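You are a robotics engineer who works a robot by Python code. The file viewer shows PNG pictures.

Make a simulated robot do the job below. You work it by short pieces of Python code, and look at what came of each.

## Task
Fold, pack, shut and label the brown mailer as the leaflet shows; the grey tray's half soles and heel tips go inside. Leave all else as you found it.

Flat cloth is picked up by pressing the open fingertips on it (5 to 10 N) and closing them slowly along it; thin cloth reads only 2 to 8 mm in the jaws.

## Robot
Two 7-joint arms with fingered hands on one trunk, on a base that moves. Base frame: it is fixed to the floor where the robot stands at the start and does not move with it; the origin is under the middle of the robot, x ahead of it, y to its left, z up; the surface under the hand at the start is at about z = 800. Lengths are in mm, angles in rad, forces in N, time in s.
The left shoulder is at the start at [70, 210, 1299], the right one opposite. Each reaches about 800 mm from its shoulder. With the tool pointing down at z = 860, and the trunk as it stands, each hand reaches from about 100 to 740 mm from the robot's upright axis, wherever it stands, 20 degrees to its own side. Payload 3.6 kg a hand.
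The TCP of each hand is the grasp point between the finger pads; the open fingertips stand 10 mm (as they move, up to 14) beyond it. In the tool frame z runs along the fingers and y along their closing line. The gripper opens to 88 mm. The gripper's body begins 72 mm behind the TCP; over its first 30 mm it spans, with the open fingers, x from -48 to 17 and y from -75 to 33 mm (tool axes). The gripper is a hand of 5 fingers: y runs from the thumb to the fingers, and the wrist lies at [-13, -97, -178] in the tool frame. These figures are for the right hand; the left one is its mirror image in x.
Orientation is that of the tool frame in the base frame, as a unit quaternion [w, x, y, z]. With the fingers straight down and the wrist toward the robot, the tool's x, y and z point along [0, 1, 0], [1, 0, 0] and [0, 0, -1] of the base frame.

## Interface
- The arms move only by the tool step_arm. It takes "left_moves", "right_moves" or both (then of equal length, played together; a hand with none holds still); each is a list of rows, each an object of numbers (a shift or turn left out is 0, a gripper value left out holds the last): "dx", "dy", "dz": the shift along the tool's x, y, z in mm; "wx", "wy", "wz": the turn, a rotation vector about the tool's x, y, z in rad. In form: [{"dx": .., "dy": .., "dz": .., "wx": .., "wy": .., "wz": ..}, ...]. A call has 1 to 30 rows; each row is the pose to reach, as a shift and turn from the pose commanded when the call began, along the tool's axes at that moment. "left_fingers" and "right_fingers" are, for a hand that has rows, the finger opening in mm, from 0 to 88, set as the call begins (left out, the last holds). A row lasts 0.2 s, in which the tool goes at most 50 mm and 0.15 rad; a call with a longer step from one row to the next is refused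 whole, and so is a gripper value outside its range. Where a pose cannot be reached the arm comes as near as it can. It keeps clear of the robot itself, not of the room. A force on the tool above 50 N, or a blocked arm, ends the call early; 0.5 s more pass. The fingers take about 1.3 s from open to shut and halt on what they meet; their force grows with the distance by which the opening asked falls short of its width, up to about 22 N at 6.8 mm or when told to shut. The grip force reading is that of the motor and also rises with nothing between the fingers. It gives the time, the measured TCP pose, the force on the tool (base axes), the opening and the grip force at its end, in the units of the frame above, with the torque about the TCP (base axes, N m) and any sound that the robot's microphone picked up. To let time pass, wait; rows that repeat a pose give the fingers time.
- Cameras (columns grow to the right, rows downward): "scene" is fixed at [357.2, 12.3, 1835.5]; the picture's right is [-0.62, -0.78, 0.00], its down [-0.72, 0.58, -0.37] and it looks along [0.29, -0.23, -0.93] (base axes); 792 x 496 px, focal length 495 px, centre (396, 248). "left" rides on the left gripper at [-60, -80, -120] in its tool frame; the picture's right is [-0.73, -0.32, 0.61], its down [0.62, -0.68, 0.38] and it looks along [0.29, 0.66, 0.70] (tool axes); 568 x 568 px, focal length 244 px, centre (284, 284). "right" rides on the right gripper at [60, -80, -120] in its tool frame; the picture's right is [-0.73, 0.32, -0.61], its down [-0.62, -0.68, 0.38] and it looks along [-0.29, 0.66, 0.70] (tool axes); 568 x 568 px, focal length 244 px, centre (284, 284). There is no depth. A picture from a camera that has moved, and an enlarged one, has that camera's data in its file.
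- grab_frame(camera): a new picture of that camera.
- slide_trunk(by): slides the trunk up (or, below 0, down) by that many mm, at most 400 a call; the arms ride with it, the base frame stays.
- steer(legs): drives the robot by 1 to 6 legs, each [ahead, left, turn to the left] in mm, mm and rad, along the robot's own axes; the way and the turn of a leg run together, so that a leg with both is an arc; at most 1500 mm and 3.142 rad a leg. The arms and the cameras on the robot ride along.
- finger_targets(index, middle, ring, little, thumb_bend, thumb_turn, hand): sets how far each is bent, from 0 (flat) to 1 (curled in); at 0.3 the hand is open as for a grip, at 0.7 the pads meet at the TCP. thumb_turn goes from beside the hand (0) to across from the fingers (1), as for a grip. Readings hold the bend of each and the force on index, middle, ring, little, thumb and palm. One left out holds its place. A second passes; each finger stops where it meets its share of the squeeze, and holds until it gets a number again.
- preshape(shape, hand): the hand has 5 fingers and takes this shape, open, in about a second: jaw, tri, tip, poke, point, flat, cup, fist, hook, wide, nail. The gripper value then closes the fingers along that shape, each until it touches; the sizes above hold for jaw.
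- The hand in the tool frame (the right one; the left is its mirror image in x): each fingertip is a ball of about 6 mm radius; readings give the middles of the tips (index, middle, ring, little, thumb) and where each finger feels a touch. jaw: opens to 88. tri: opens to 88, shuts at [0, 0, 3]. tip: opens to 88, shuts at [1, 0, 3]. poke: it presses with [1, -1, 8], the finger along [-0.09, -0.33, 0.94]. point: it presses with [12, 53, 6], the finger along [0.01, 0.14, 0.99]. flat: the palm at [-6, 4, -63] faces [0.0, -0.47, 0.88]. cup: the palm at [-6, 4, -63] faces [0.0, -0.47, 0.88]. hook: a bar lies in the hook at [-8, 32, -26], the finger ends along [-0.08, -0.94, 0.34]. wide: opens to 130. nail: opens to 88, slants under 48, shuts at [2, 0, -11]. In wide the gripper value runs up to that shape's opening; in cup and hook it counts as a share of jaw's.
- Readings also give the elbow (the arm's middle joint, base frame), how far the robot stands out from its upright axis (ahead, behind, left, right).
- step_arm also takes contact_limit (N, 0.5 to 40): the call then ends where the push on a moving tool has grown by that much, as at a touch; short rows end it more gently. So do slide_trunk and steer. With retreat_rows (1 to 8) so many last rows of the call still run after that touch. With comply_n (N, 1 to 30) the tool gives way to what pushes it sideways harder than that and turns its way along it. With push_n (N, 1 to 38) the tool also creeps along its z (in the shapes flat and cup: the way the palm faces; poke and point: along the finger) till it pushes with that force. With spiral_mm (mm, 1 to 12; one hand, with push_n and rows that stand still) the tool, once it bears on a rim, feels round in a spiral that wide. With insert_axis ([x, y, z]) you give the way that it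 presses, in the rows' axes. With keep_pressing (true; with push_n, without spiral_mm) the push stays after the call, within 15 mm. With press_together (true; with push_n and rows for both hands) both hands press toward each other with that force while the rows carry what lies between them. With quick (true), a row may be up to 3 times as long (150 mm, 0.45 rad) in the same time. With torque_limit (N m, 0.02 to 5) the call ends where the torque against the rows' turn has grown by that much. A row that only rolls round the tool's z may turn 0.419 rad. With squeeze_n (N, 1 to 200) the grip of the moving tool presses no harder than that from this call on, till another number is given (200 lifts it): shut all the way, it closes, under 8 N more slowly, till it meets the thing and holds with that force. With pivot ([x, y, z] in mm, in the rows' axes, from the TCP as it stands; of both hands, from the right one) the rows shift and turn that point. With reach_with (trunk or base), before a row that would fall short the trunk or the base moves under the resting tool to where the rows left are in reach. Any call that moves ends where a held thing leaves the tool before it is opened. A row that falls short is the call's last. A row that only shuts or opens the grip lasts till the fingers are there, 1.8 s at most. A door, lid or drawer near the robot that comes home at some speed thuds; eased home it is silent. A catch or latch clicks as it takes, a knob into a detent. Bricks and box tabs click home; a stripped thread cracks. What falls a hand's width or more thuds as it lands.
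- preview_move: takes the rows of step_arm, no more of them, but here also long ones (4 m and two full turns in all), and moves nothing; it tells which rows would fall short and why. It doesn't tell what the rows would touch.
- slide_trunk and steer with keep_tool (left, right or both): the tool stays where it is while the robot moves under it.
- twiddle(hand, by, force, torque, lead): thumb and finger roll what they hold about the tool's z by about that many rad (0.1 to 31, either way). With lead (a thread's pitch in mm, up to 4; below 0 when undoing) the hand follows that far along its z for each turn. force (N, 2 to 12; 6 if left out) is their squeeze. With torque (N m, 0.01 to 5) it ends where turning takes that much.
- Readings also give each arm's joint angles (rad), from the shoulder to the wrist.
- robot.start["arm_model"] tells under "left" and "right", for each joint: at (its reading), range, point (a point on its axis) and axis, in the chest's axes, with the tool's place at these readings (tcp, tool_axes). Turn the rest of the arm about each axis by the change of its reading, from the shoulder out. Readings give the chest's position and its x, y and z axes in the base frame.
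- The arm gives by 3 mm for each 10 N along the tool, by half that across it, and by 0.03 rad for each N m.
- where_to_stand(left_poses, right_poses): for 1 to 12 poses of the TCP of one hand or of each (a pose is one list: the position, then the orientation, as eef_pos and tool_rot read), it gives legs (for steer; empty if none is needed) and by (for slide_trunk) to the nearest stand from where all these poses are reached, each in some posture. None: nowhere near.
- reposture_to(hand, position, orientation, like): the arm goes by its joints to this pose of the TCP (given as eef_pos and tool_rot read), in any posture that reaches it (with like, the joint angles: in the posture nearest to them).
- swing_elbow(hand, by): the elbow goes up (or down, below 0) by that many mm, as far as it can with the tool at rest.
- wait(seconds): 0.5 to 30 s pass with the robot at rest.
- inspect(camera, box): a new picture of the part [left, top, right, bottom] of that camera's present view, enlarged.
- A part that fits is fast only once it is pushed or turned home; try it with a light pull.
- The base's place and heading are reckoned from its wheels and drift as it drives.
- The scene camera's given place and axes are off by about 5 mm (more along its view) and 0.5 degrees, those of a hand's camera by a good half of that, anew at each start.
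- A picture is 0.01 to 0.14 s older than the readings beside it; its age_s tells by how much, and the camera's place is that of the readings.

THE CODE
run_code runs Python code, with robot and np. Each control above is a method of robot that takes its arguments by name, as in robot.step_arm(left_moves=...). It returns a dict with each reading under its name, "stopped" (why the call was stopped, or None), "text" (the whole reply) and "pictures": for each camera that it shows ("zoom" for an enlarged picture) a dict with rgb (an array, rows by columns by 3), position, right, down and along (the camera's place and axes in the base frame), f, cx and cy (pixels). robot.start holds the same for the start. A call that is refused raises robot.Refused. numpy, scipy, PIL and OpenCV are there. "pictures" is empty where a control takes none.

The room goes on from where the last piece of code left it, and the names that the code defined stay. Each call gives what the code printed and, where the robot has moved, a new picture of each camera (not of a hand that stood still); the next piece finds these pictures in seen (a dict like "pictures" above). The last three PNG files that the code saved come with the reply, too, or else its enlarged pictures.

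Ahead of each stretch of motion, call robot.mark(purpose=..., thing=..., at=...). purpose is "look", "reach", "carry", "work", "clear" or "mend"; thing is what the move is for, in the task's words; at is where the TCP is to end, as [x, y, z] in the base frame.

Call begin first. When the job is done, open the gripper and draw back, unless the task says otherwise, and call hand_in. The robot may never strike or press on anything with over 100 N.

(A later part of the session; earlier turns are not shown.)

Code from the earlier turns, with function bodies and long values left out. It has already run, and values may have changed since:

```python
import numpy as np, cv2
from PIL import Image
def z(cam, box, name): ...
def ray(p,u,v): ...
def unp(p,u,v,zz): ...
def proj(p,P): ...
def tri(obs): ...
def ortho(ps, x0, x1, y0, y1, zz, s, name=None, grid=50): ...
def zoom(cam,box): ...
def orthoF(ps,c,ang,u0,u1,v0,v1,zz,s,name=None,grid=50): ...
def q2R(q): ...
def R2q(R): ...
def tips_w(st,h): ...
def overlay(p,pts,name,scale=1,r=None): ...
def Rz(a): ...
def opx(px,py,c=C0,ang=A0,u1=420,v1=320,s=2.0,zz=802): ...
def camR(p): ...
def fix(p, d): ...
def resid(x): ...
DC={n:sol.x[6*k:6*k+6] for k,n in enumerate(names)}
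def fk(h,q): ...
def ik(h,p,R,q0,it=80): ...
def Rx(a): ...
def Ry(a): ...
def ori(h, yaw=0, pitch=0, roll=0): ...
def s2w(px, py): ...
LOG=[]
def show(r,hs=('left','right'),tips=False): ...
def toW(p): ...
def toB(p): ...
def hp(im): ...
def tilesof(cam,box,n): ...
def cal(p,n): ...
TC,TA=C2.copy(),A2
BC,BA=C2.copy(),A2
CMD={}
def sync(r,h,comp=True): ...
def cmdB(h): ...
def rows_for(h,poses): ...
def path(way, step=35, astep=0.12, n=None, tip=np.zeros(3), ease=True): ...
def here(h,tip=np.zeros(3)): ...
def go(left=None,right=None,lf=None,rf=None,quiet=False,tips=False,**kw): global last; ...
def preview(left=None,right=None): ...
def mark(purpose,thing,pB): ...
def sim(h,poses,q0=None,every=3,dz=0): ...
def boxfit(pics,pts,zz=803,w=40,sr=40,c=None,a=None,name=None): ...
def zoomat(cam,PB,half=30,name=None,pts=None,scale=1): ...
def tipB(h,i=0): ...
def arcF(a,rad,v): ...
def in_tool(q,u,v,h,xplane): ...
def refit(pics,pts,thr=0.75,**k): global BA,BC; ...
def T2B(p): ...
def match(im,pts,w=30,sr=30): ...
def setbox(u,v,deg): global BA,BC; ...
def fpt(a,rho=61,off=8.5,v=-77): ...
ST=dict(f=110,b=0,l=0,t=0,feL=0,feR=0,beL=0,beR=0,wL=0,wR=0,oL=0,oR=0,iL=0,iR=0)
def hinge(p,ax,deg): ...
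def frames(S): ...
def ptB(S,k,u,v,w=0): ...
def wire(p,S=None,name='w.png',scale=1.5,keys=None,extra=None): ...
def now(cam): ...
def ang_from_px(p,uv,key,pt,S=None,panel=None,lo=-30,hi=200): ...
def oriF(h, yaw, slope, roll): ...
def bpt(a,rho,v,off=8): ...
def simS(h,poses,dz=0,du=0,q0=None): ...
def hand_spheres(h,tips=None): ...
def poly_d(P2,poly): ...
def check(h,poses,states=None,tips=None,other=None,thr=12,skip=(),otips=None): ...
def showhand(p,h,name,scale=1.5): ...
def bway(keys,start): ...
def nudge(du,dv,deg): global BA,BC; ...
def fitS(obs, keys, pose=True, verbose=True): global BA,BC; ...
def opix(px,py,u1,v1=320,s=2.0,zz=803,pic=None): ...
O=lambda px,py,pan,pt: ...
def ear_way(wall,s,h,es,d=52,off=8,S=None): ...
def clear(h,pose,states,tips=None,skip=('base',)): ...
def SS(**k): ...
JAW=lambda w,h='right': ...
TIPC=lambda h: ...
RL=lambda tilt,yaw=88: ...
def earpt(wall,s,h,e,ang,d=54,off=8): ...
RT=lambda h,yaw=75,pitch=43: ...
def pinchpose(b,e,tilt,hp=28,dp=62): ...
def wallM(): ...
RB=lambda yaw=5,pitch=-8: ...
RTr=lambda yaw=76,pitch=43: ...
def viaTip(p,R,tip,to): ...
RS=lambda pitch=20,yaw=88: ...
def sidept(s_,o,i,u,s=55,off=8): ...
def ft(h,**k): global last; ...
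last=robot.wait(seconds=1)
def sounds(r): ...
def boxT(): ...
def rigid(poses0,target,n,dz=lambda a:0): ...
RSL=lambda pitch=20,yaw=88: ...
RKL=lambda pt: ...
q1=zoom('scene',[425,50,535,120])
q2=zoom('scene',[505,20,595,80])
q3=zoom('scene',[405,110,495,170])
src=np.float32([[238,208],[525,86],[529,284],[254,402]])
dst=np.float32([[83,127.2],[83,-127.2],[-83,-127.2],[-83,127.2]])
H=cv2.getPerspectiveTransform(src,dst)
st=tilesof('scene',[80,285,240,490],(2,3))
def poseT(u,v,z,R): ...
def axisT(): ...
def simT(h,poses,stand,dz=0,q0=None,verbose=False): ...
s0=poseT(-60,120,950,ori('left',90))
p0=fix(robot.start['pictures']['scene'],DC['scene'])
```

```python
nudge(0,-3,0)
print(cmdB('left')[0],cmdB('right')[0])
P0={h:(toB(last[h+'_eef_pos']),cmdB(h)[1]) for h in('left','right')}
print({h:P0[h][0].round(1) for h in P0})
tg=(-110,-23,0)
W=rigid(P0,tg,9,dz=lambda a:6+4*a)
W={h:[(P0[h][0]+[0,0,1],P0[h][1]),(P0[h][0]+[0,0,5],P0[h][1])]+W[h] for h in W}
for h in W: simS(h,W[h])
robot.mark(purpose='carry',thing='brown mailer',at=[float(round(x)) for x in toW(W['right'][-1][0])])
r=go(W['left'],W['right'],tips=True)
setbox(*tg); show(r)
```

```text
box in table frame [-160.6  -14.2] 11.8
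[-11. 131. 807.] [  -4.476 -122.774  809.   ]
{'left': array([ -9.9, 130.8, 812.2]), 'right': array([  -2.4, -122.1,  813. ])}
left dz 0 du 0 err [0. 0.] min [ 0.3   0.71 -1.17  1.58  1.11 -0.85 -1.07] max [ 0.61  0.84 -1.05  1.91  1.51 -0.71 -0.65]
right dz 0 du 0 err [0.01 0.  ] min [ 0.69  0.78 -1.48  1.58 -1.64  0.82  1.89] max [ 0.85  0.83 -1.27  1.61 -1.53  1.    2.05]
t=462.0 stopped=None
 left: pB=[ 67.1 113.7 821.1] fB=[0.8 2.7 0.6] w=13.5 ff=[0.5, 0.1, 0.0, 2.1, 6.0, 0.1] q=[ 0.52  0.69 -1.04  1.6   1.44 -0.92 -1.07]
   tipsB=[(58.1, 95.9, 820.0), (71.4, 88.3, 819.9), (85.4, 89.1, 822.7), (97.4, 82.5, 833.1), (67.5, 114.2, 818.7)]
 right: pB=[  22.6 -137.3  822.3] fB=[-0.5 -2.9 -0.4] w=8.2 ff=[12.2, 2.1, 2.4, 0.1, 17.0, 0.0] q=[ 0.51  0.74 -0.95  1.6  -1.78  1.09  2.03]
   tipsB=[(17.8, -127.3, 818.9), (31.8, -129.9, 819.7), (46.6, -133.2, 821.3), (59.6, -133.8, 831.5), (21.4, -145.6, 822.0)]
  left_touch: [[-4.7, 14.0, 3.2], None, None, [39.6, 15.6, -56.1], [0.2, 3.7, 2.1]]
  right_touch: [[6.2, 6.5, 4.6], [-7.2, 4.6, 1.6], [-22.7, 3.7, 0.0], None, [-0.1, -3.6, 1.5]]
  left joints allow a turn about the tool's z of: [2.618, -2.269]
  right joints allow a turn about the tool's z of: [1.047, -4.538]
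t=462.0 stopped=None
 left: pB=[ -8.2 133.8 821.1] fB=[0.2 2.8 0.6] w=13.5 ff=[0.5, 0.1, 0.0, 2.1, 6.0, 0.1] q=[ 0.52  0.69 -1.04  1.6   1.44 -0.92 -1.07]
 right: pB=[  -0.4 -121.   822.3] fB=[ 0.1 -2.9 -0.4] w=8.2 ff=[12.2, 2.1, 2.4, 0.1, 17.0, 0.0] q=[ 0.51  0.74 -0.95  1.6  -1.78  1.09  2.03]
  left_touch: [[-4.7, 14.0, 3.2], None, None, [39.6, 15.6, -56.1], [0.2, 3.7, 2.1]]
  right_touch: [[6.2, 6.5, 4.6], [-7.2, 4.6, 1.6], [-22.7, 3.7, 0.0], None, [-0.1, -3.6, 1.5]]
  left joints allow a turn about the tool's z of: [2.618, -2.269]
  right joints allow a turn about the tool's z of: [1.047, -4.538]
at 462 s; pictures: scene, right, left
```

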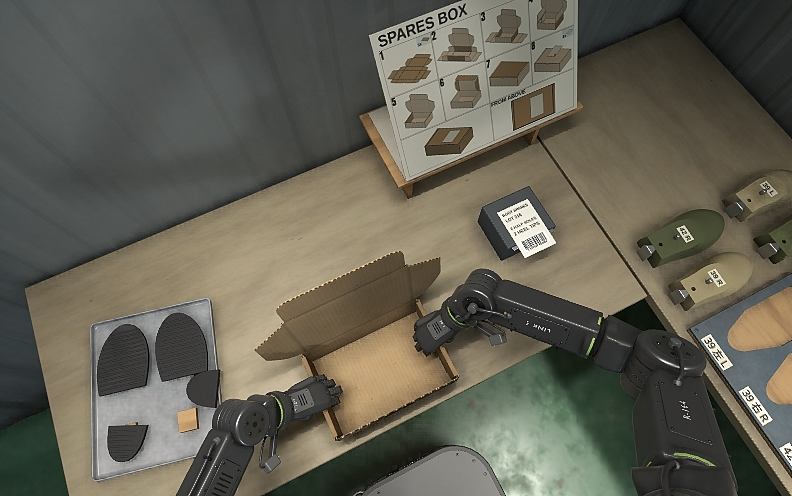

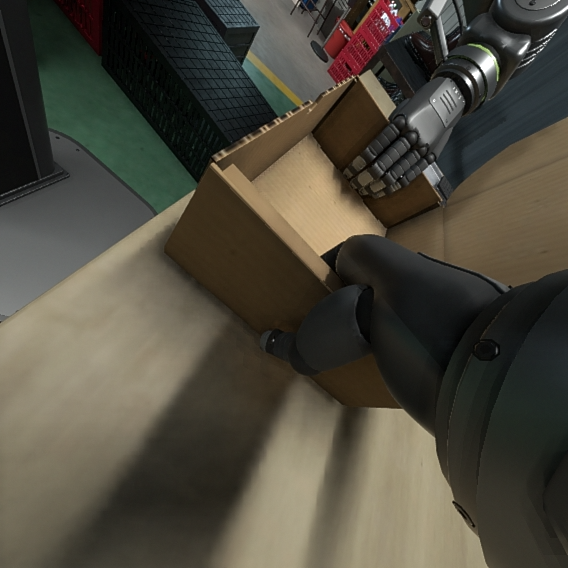

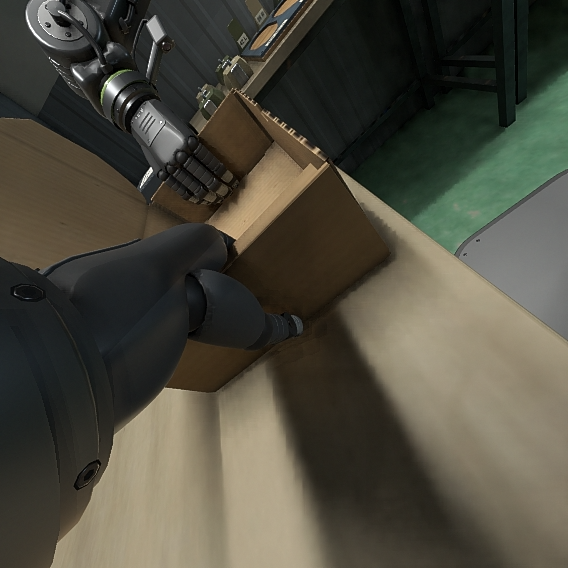

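```python
def drive(legs,box=False,**k):
    global last,BC,BA
    a=np.array(last['robot x, y, heading']); ca=np.array(last['chest axes'])[0]; h0=np.arctan2(ca[1],ca[0])
    pre={h:(np.array(last[h+'_eef_pos'],float),q2R(last[h+'_tool_rot'])) for h in('left','right')}
    r=robot.steer(legs=legs,**k); last=r; LOG.append(r['text'])
    b=np.array(r['robot x, y, heading']); cb=np.array(r['chest axes'])[0]; h1=np.arctan2(cb[1],cb[0])
    Rr=Rz(h1-h0); tr=np.r_[b[:2],0]-Rr@np.r_[a[:2],0]
    for h in CMD: CMD[h]=(Rr@CMD[h][0]+tr,Rr@CMD[h][1])
    if box: BC=(Rr@np.r_[BC,0]+tr)[:2]; BA=BA+h1-h0
    print('stopped',r['stopped'],'axisT',axisT().round(1),'heading vs table',np.degrees(h1-TA).round(2),'box',boxT())
    return r
robot.mark(purpose='carry',thing='brown mailer',at=[float(round(x)) for x in toW([90,-113,813])])
r=drive([[90,8,0]],box=True); show(r)
if not r['stopped']:
    L=cmdB('left');R_=cmdB('right')
    r=go([(L[0]-[0,0,z],L[1]) for z in(3,6,9,10)],[(R_[0]-[0,0,z],R_[1]) for z in(3,6,9,10)])
```

```text
stopped None axisT [-442.9   17.6] heading vs table 0.23 box (array([-23.335, -17.171]), np.float64(0.011206609651574556))
t=463.9 stopped=None
 left: pB=[ -5.5 137.  821.5] fB=[-0.8  4.   0.2] w=11.8 ff=[1.1, 0.1, 0.6, 1.9, 7.4, 0.0] q=[ 0.52  0.69 -1.04  1.61  1.43 -0.92 -1.07]
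 right: pB=[   3.4 -117.8  822. ] fB=[-0.5 -3.5  0.6] w=8.2 ff=[11.6, 1.9, 2.4, 0.0, 17.1, 0.1] q=[ 0.51  0.74 -0.95  1.6  -1.78  1.09  2.03]
  left_touch: [[-4.5, 13.7, 3.0], None, [23.2, 15.3, 0.3], [39.8, 15.6, -56.1], [0.2, 3.7, 2.6]]
  right_touch: [[6.9, 5.2, 3.8], [-8.0, 5.1, 2.6], [-23.1, 4.8, 0.9], None, [0.9, -4.0, 1.2]]
  !! left off by 8.4 0.008
t=465.1 stopped=None
 left: pB=[ -3.8 136.3 814.1] fB=[-1.4  3.1  6.7] w=11.8 ff=[0.9, 0.0, 0.4, 5.8, 9.2, 0.0] q=[ 0.52  0.68 -1.04  1.58  1.43 -0.92 -1.09]
 right: pB=[   3.6 -118.5  814.1] fB=[ 0.8 -4.8  1.8] w=8.5 ff=[11.1, 2.2, 2.3, 0.0, 17.8, 0.0] q=[ 0.5   0.73 -0.96  1.57 -1.78  1.08  2.01]
  left_touch: [[-5.5, 14.0, 3.6], None, [22.1, 14.0, 0.1], [40.8, 16.0, -56.7], [-0.1, 3.6, 2.4]]
  right_touch: [[5.3, 5.3, 4.2], [-8.8, 5.2, 3.4], [-23.1, 4.0, 0.5], None, [-0.7, -4.5, 1.7]]
  left joints allow a turn about the tool's z of: [2.618, -2.269]
  right joints allow a turn about the tool's z of: [1.047, -4.538]
at 465 s; pictures: scene, right, left
```

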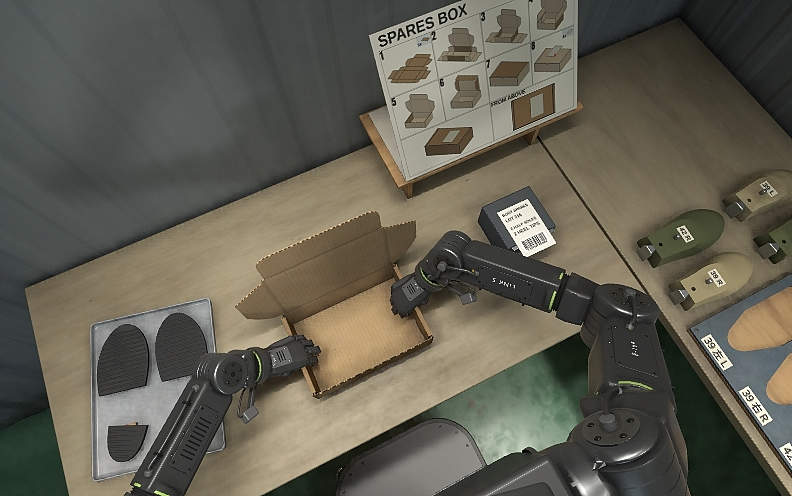

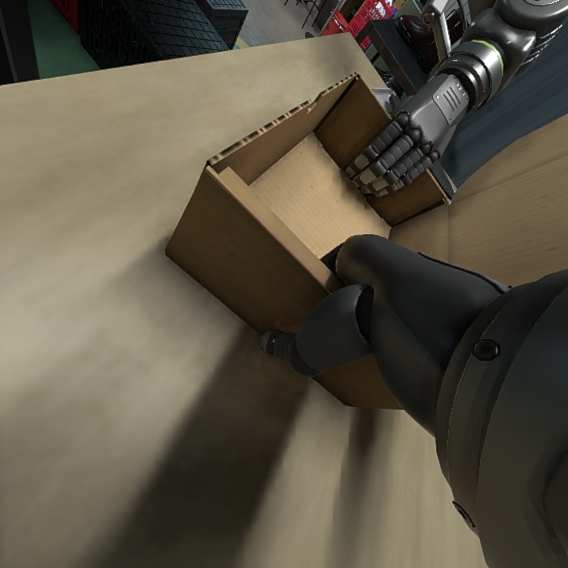

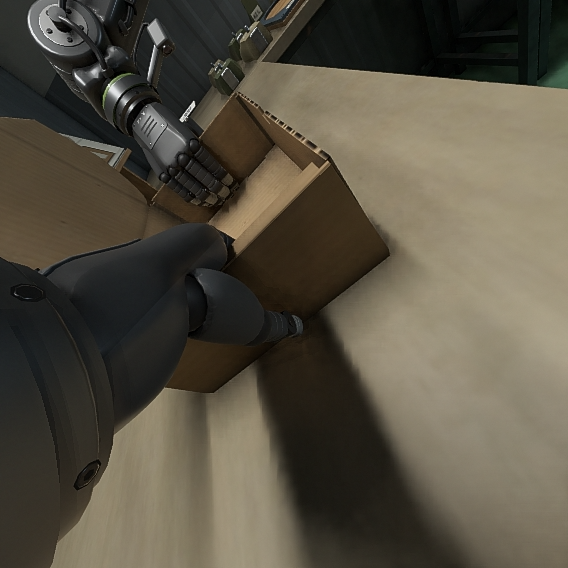

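```python
print(axisT()); sync(last,'right'); nudge(3.5,3,0)
pl=now('left');pr=now('right')
wire(pl,name='l.png',scale=2,keys=['base','f','b','oL','oR','l']); wire(pr,name='r.png',scale=2,keys=['base','f','b','oL','oR','l'])
ps=cal(zoom('scene',[220,200,460,410]),'scene'); wire(ps,name='s.png',scale=2,keys=['base','f','b','oL','oR','l','t','wL','wR']); print(ps['rgb'].shape)
```

```text
[-442.925   17.632]
box in table frame [-19.8 -14.2] 0.01
(496, 792, 3)
at 465 s; pictures: l.png, r.png, s.png
```

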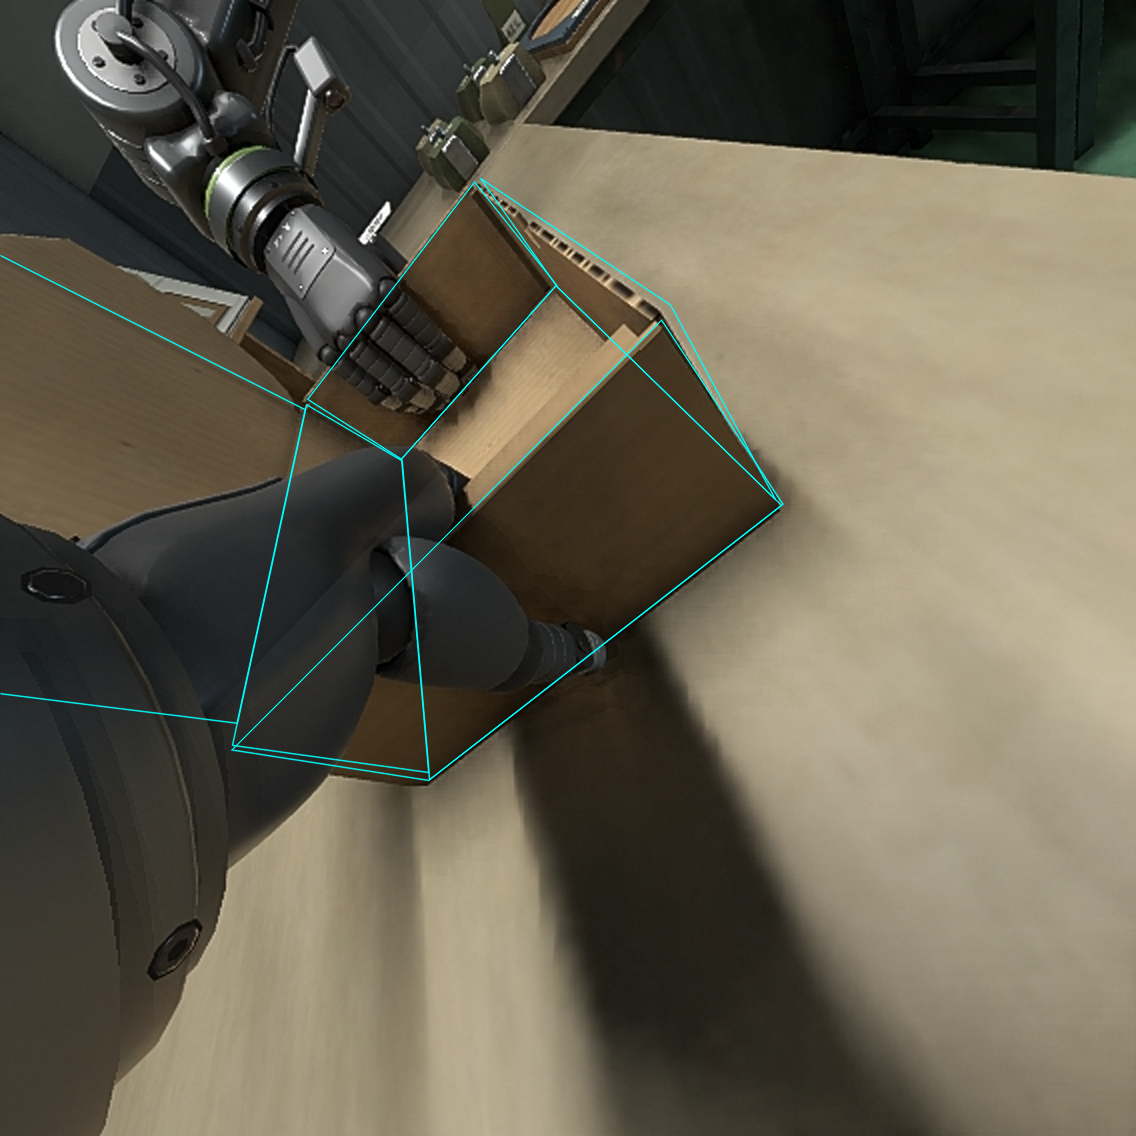

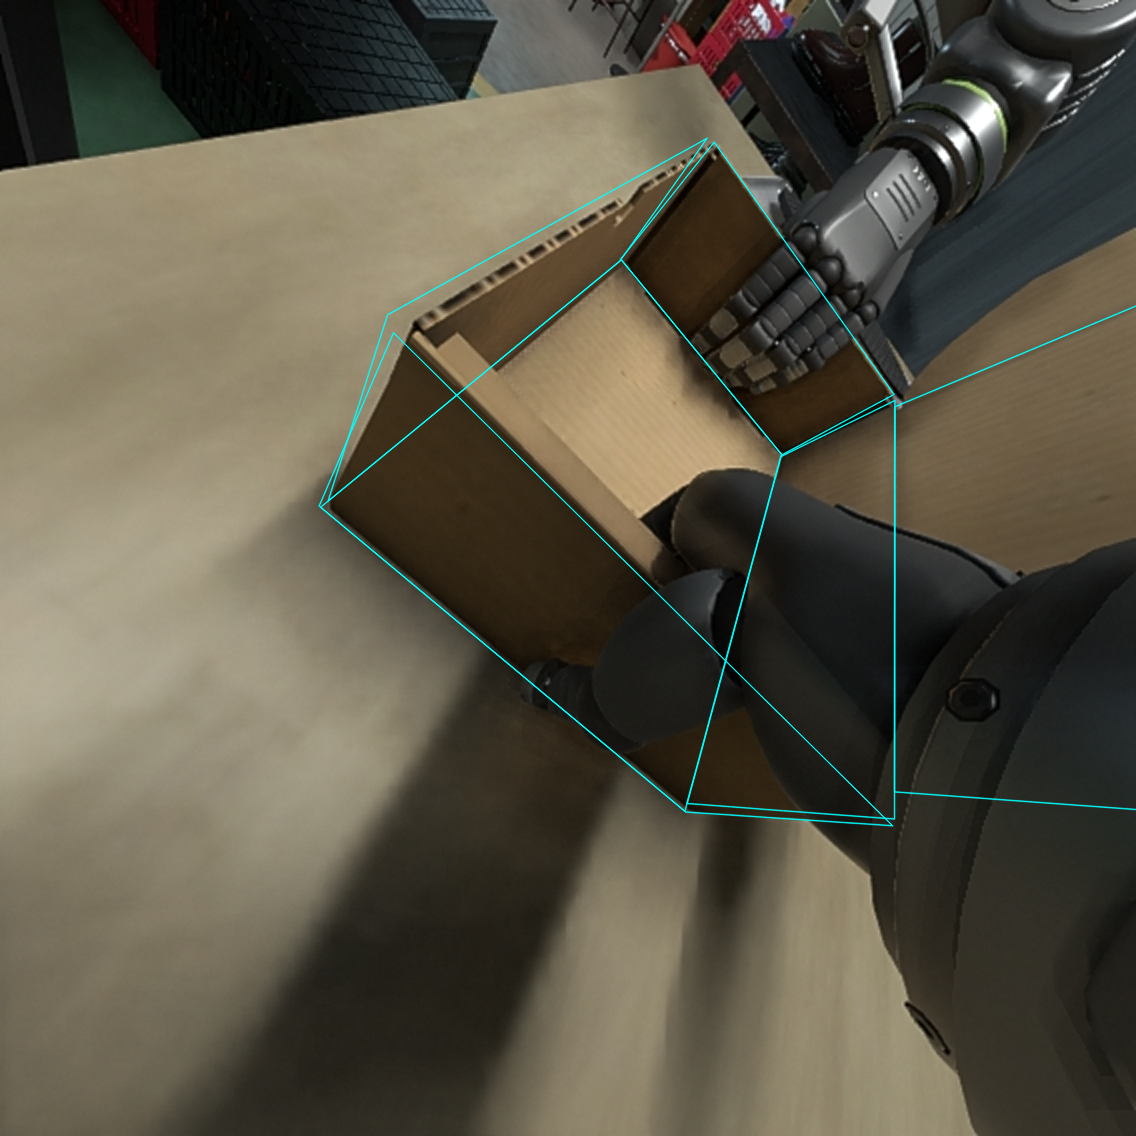

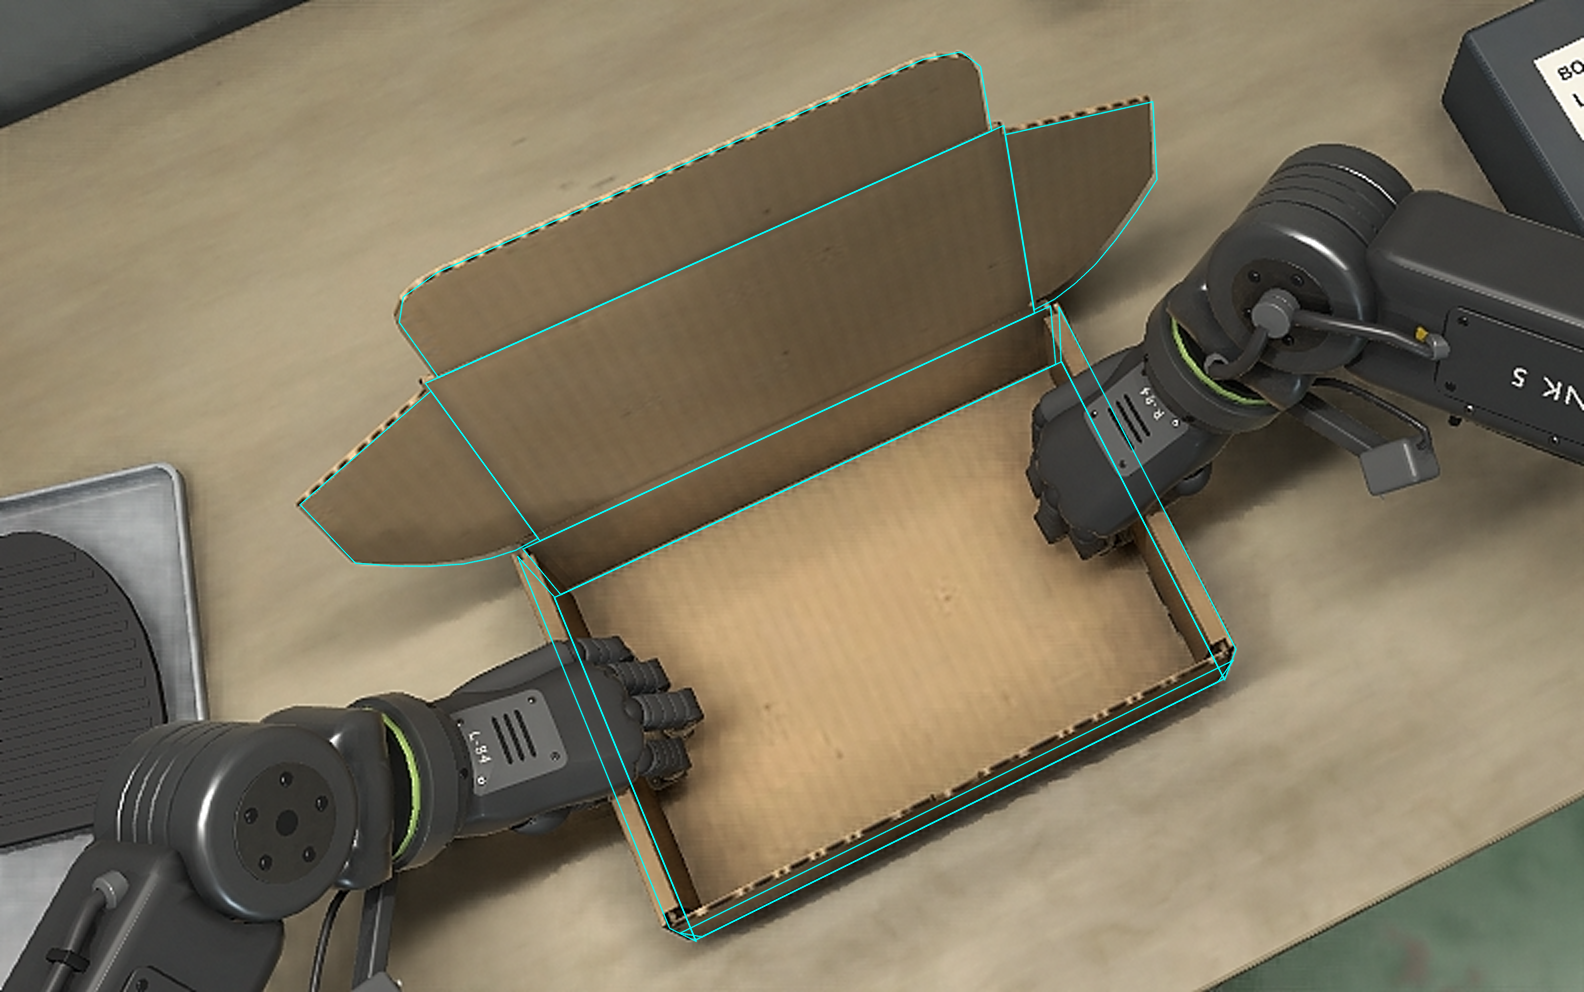

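```python
ST['f']=90; nudge(1,0.5,0.3)
L=cmdB('left');R_=cmdB('right')
upL=(L[0]+[0,-4,85],L[1]); upR=(R_[0]+[0,0,85],R_[1])
A=[L,(L[0]+[0,0,1],L[1]),(L[0]+[0,-2,8],L[1]),(L[0]+[0,-4,28],L[1]),(L[0]+[0,-4,55],L[1])]
B=[R_,(R_[0]+[0,0,1],R_[1]),(R_[0]+[0,0,8],R_[1]),(R_[0]+[0,0,28],R_[1]),(R_[0]+[0,0,55],R_[1])]
hov=poseT(5,300,890,ori('left',-66))
PL=path([A[-1],upL,((-10,190,925),ori('left',40)),((10,270,915),ori('left',-25)),hov],astep=0.14,ease=True)
PR=path([B[-1],upR,((0,-200,930),ori('right',55)),((15,-290,950),ori('right',10))],n=len(PL))
check('left',A+PL,tips=JAW(50,'left'),other=B+PR); check('right',B+PR,tips=JAW(50),other=A+PL)
simS('left',A+PL); simS('right',B+PR); print(len(PL))
preview(left=A+PL,right=B+PR)
```

```text
box in table frame [-18.8 -13.7] 0.31
left 30 rows: {'table': (3.1, 0, 'thumb tip'), 'base': (3.8, 0, 'index tip'), 'feL': (-0.8, 0, 'index'), 'beL': (-2.4, 1, 'little'), 'oL': (-10.8, 0, 'ring'), 'sL': (-11.4, 1, 'index'), 'iL': (-8.5, 1, 'middle')}
right 30 rows: {'table': (2.2, 0, 'middle tip'), 'base': (-0.8, 0, 'middle tip'), 'feR': (9.0, 0, 'index'), 'beR': (-1.4, 0, 'palm'), 'oR': (-4.1, 0, 'palm'), 'sR': (-6.2, 0, 'palm'), 'iR': (-6.2, 0, 'palm')}
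left dz 0 du 0 err [0.01 0.  ] min [ 0.56  0.69 -2.32  1.57  0.3  -1.41 -1.09] max [ 1.57  1.08 -1.1   2.24  1.51 -0.79  2.63]
right dz 0 du 0 err [3.08 0.01] min [-0.11  0.45 -1.48  1.56 -2.52  0.76  2.03] max [ 1.01  1.2   0.25  2.1  -1.52  1.41  3.  ]
25
every row is in reach
left fingertips at the last pose, as now bent (base frame): [[687.0, 264.0, 883.0], [678.0, 275.0, 883.0], [664.0, 280.0, 886.0], [658.0, 292.0, 896.0], [671.0, 250.0, 885.0]]
right fingertips at the last pose, as now bent (base frame): [[545.0, -333.0, 947.0], [545.0, -345.0, 947.0], [543.0, -361.0, 950.0], [543.0, -373.0, 960.0], [528.0, -337.0, 948.0]]
at 465 s; pictures: scene
```

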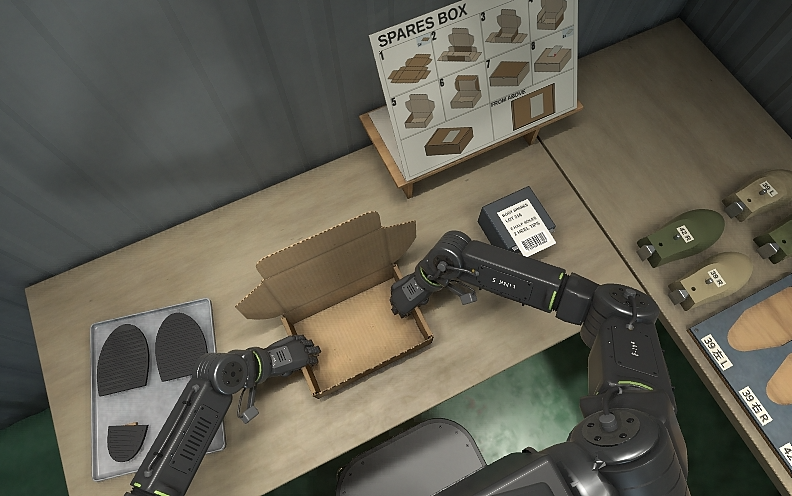

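```python
A=[(L[0]+d,L[1]) for d in([0,0,1],[0,-1,4],[0,-2,12],[0,-4,30],[0,-4,55])]
B=[(R_[0]+[0,0,z],R_[1]) for z in(1,4,12,30,55)]
mark('reach','heel tip',hov[0])
r=go(A+PL,B+PR,lf=88,rf=50,squeeze_n=200)
```

```text
t=472.2 stopped=None
 left: pB=[ 25.  313.7 886.2] fB=[-0.2 -0.6 -0.4] w=86.5 ff=[0.0, 0.1, 0.0, 0.0, 0.0, 0.0] q=[ 1.55  0.73 -2.31  1.92  0.85 -1.42  2.64]
 right: pB=[  15.7 -289.5  946.9] fB=[-0.4 -0.7 -0.2] w=49.3 ff=[0.0, 0.1, 0.1, 0.0, 0.0, 0.0] q=[-0.1   0.46  0.25  2.11 -2.52  1.41  3.02]
  left joints allow a turn about the tool's z of: [1.745, -0.698]
  right joints allow a turn about the tool's z of: [0.0, -2.967]
at 472 s; pictures: scene, right, left
```

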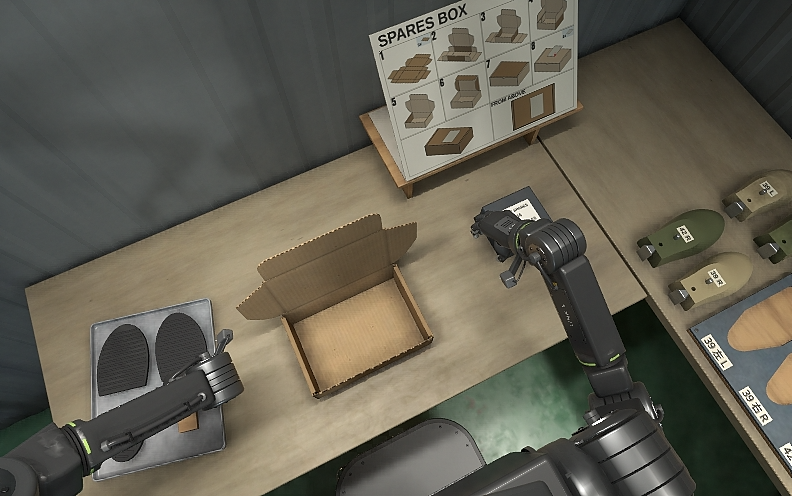

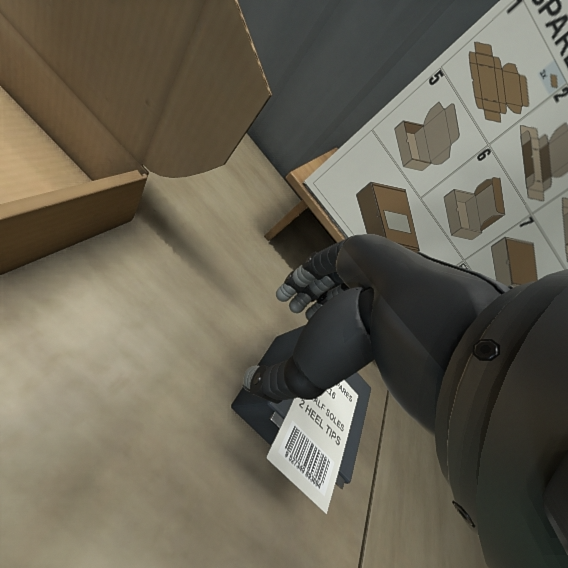

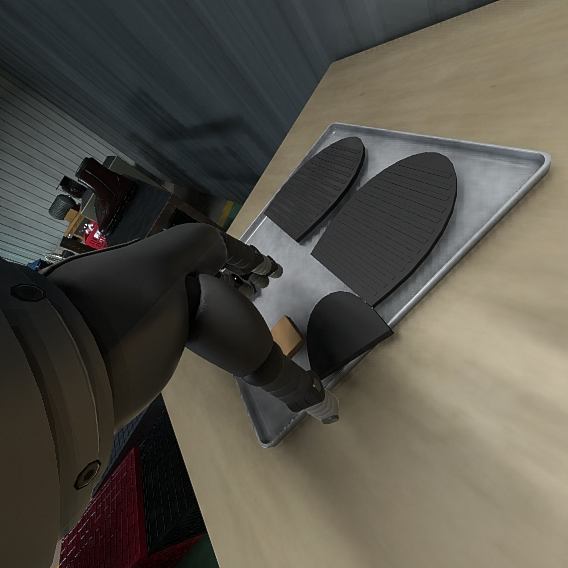

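```python
sync(last,'left'); sync(last,'right')
l1=cal(zoom('left',[265,270,405,410]),'left'); Image.fromarray(cv2.resize(l1['rgb'],None,fx=2,fy=2,interpolation=cv2.INTER_CUBIC)).save('a.png')
l2=cal(zoom('left',[255,105,475,325]),'left'); Image.fromarray(cv2.resize(np.clip(l2['rgb']*1.5,0,255).astype(np.uint8),None,fx=2,fy=2,interpolation=cv2.INTER_CUBIC)).save('b.png')
l0=now('left')
LABR=cal(zoom('right',[230,340,410,520]),'right')
def toT(P): return Rz(-TA)@(np.array(P)-np.r_[TC,0])
def fromT(p): return Rz(TA)@np.array(p,float)+np.r_[TC,0]
orthoF([l0,l2,l1],TC,TA,-130,260,220,570,818,3.0,'o.png',grid=25); print(toT(l0['position']))
```

```text
[  25.803  202.623 1004.306]
at 472 s; pictures: a.png, b.png, o.png
```

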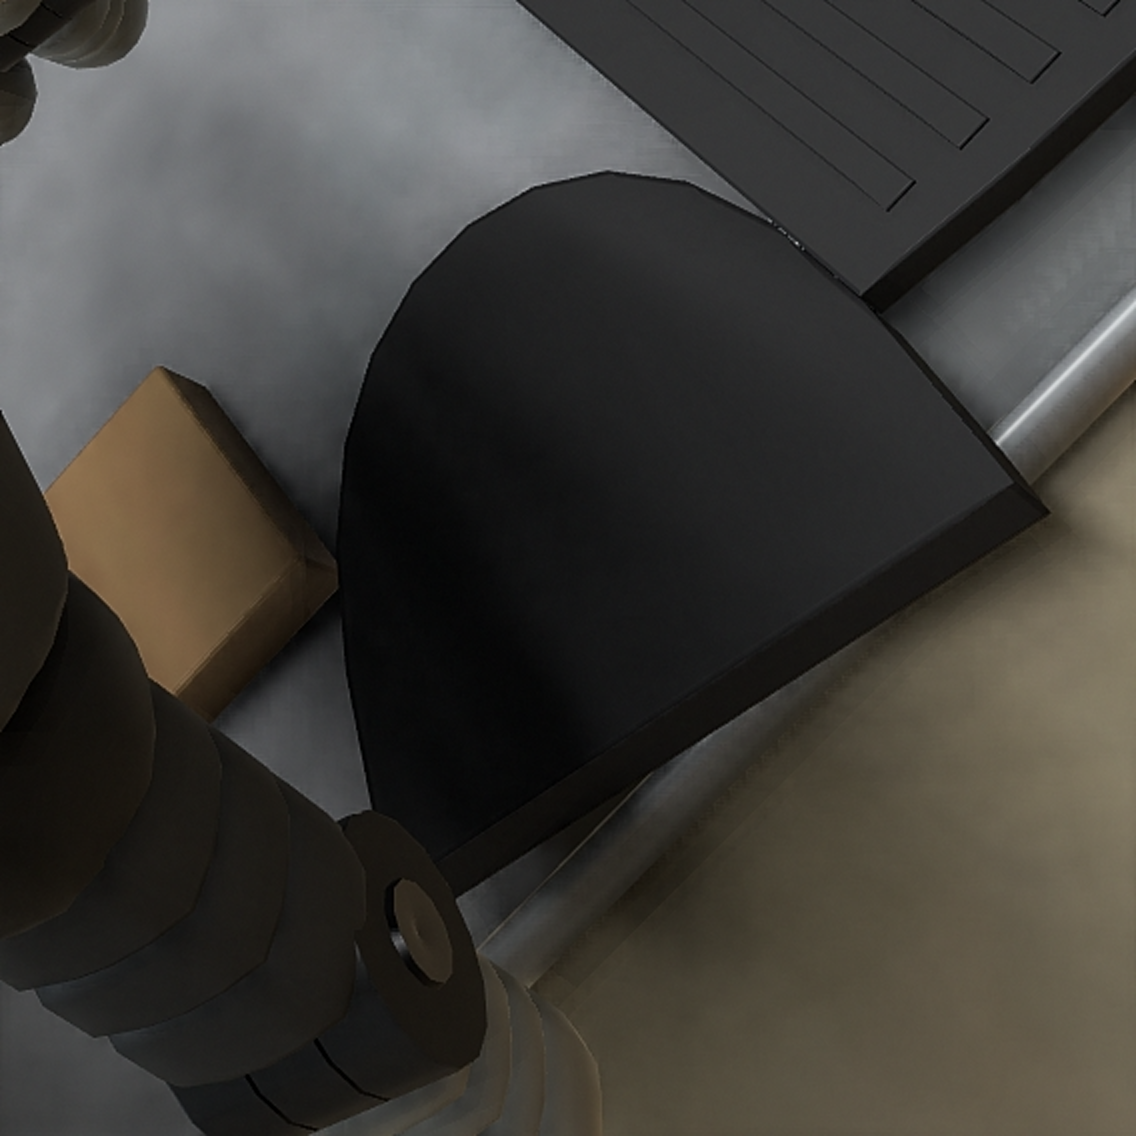

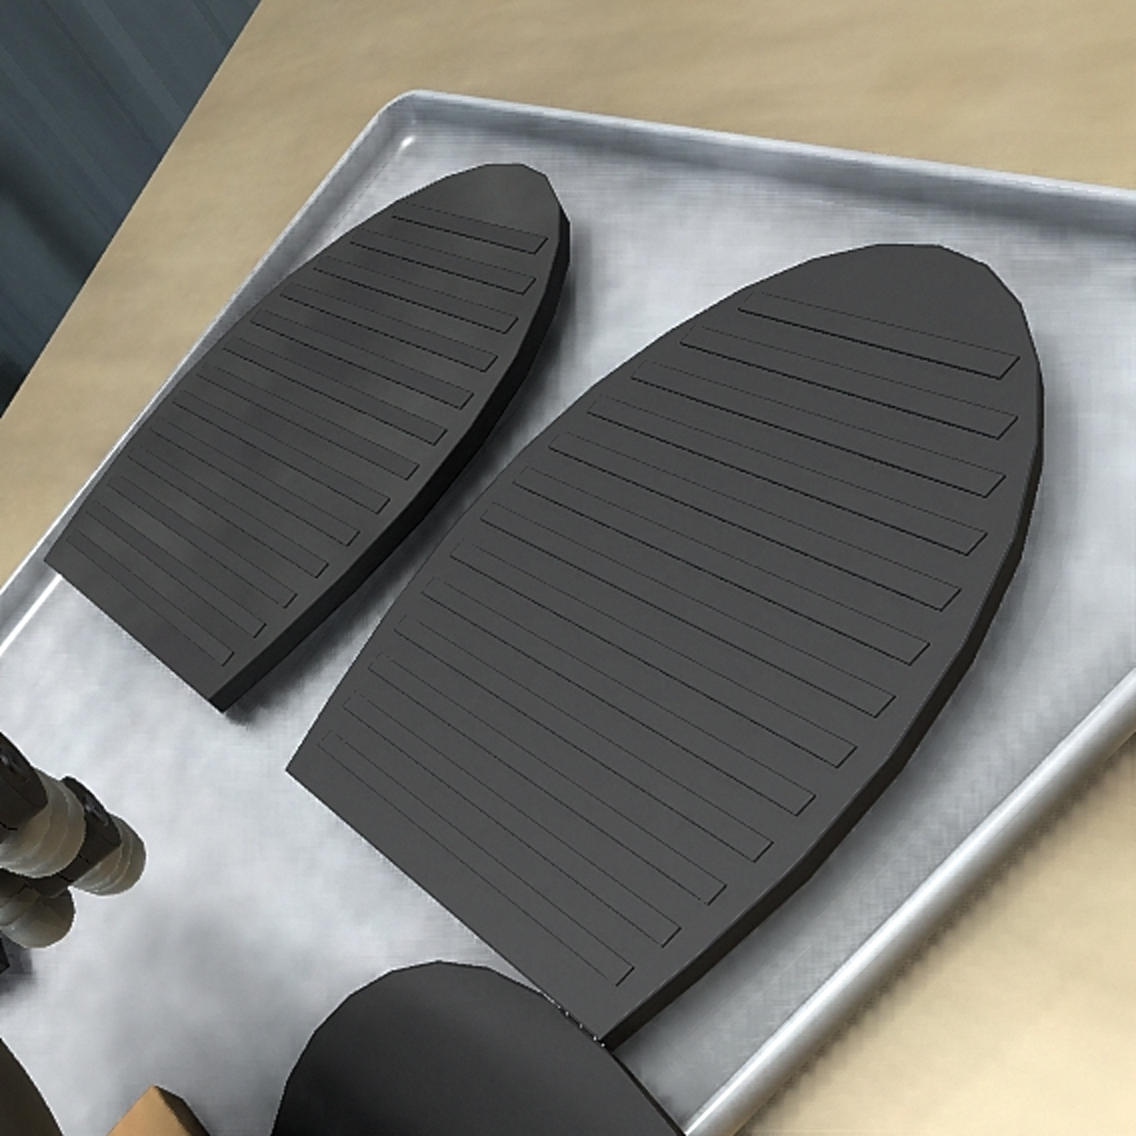

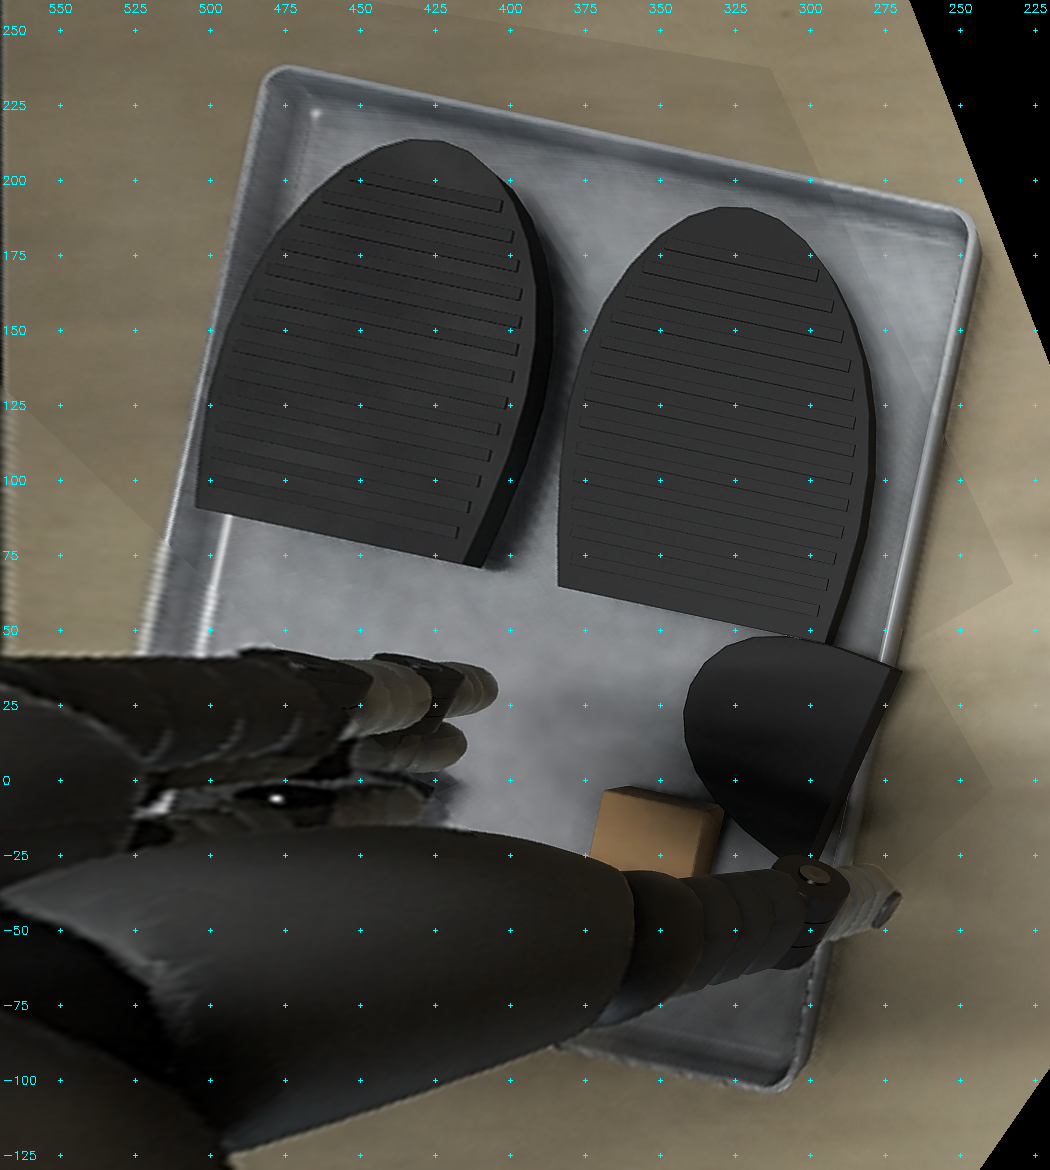

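```python
def op(pic,px,py,u1=260,v1=570,s=3.0,zz=818): 
    uv=proj(pic,fromT([u1-py/s,v1-px/s,zz])); return (pic,uv[0],uv[1])
M={'Ls heel R':((476,562),(463,563)),'Ls heel L':((211,504),(196,507)),'Rs heel L':((569,585),(558,586)),'Rs heel R':((834,641),(824,642)),
'heel back top':((900,667),(893,665)),'heel back bot':((909,673),(902,671)),'heel apex':((683,716),(684,716)),'block FL':((603,795),(605,790)),'tray FL':((275,56),(280,67)),'tray FR':((978,207),(968,214)),'Rs toe':((746,210),(735,207)),'Ls toe':((438,141),(424,139))}
for k,(a,b) in M.items():
    X,e=tri([op(st[0],*a),op(l0,*b)]); print(k,toT(X).round(1),np.round(e,1))
a=orthoF(st,TC,TA,-130,260,220,600,800,2.5); b=orthoF([l0,l2,l1],TC,TA,-130,260,220,600,800,2.5)
Image.fromarray(np.dstack([a[...,1],np.clip(b[...,1]*1.15,0,255).astype(np.uint8),a[...,1]])).save('o.png')
```

```text
Ls heel R [ 70.9 409.  823.8] [0. 0.]
Ls heel L [ 89.9 497.3 822.7] [0.5 0.5]
Rs heel L [ 63.3 378.2 823.9] [0.1 0.1]
Rs heel R [ 44.3 289.9 827.4] [0.9 0.9]
heel back top [ 37.7 270.5 820. ] [1.1 1.1]
heel back bot [ 35.8 267.7 819.4] [1.1 1.1]
heel apex [ 21.4 342.4 817.5] [0.1 0.1]
block FL [ -4.  370.2 815.4] [0.4 0.4]
tray FL [241.6 480.  815.5] [1.1 1.1]
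tray FR [193.9 247.2 811.7] [1.6 1.6]
Rs toe [187.  320.6 823.3] [1.2 1.2]
Ls toe [210.  422.6 822.7] [1. 1.]
at 472 s; pictures: o.png
```

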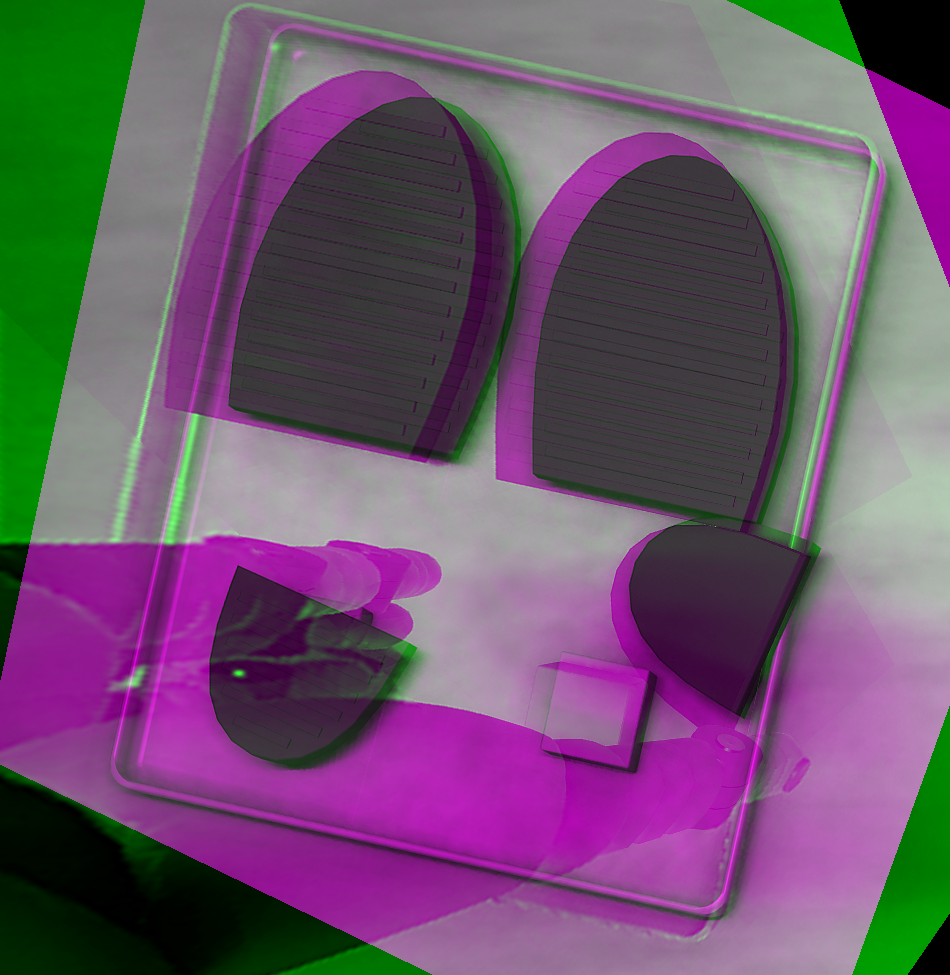

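```python
a=orthoF(st,TC,TA,-45,60,255,360,818,9.0); b=orthoF([l0,l1],TC,TA,-45,60,255,360,818,9.0)
g=lambda x:(255*(x/255.)**0.55).astype(np.uint8)
Image.fromarray(np.hstack([g(a),g(b)])).save('o.png')
```

```text
at 472 s; pictures: o.png
```

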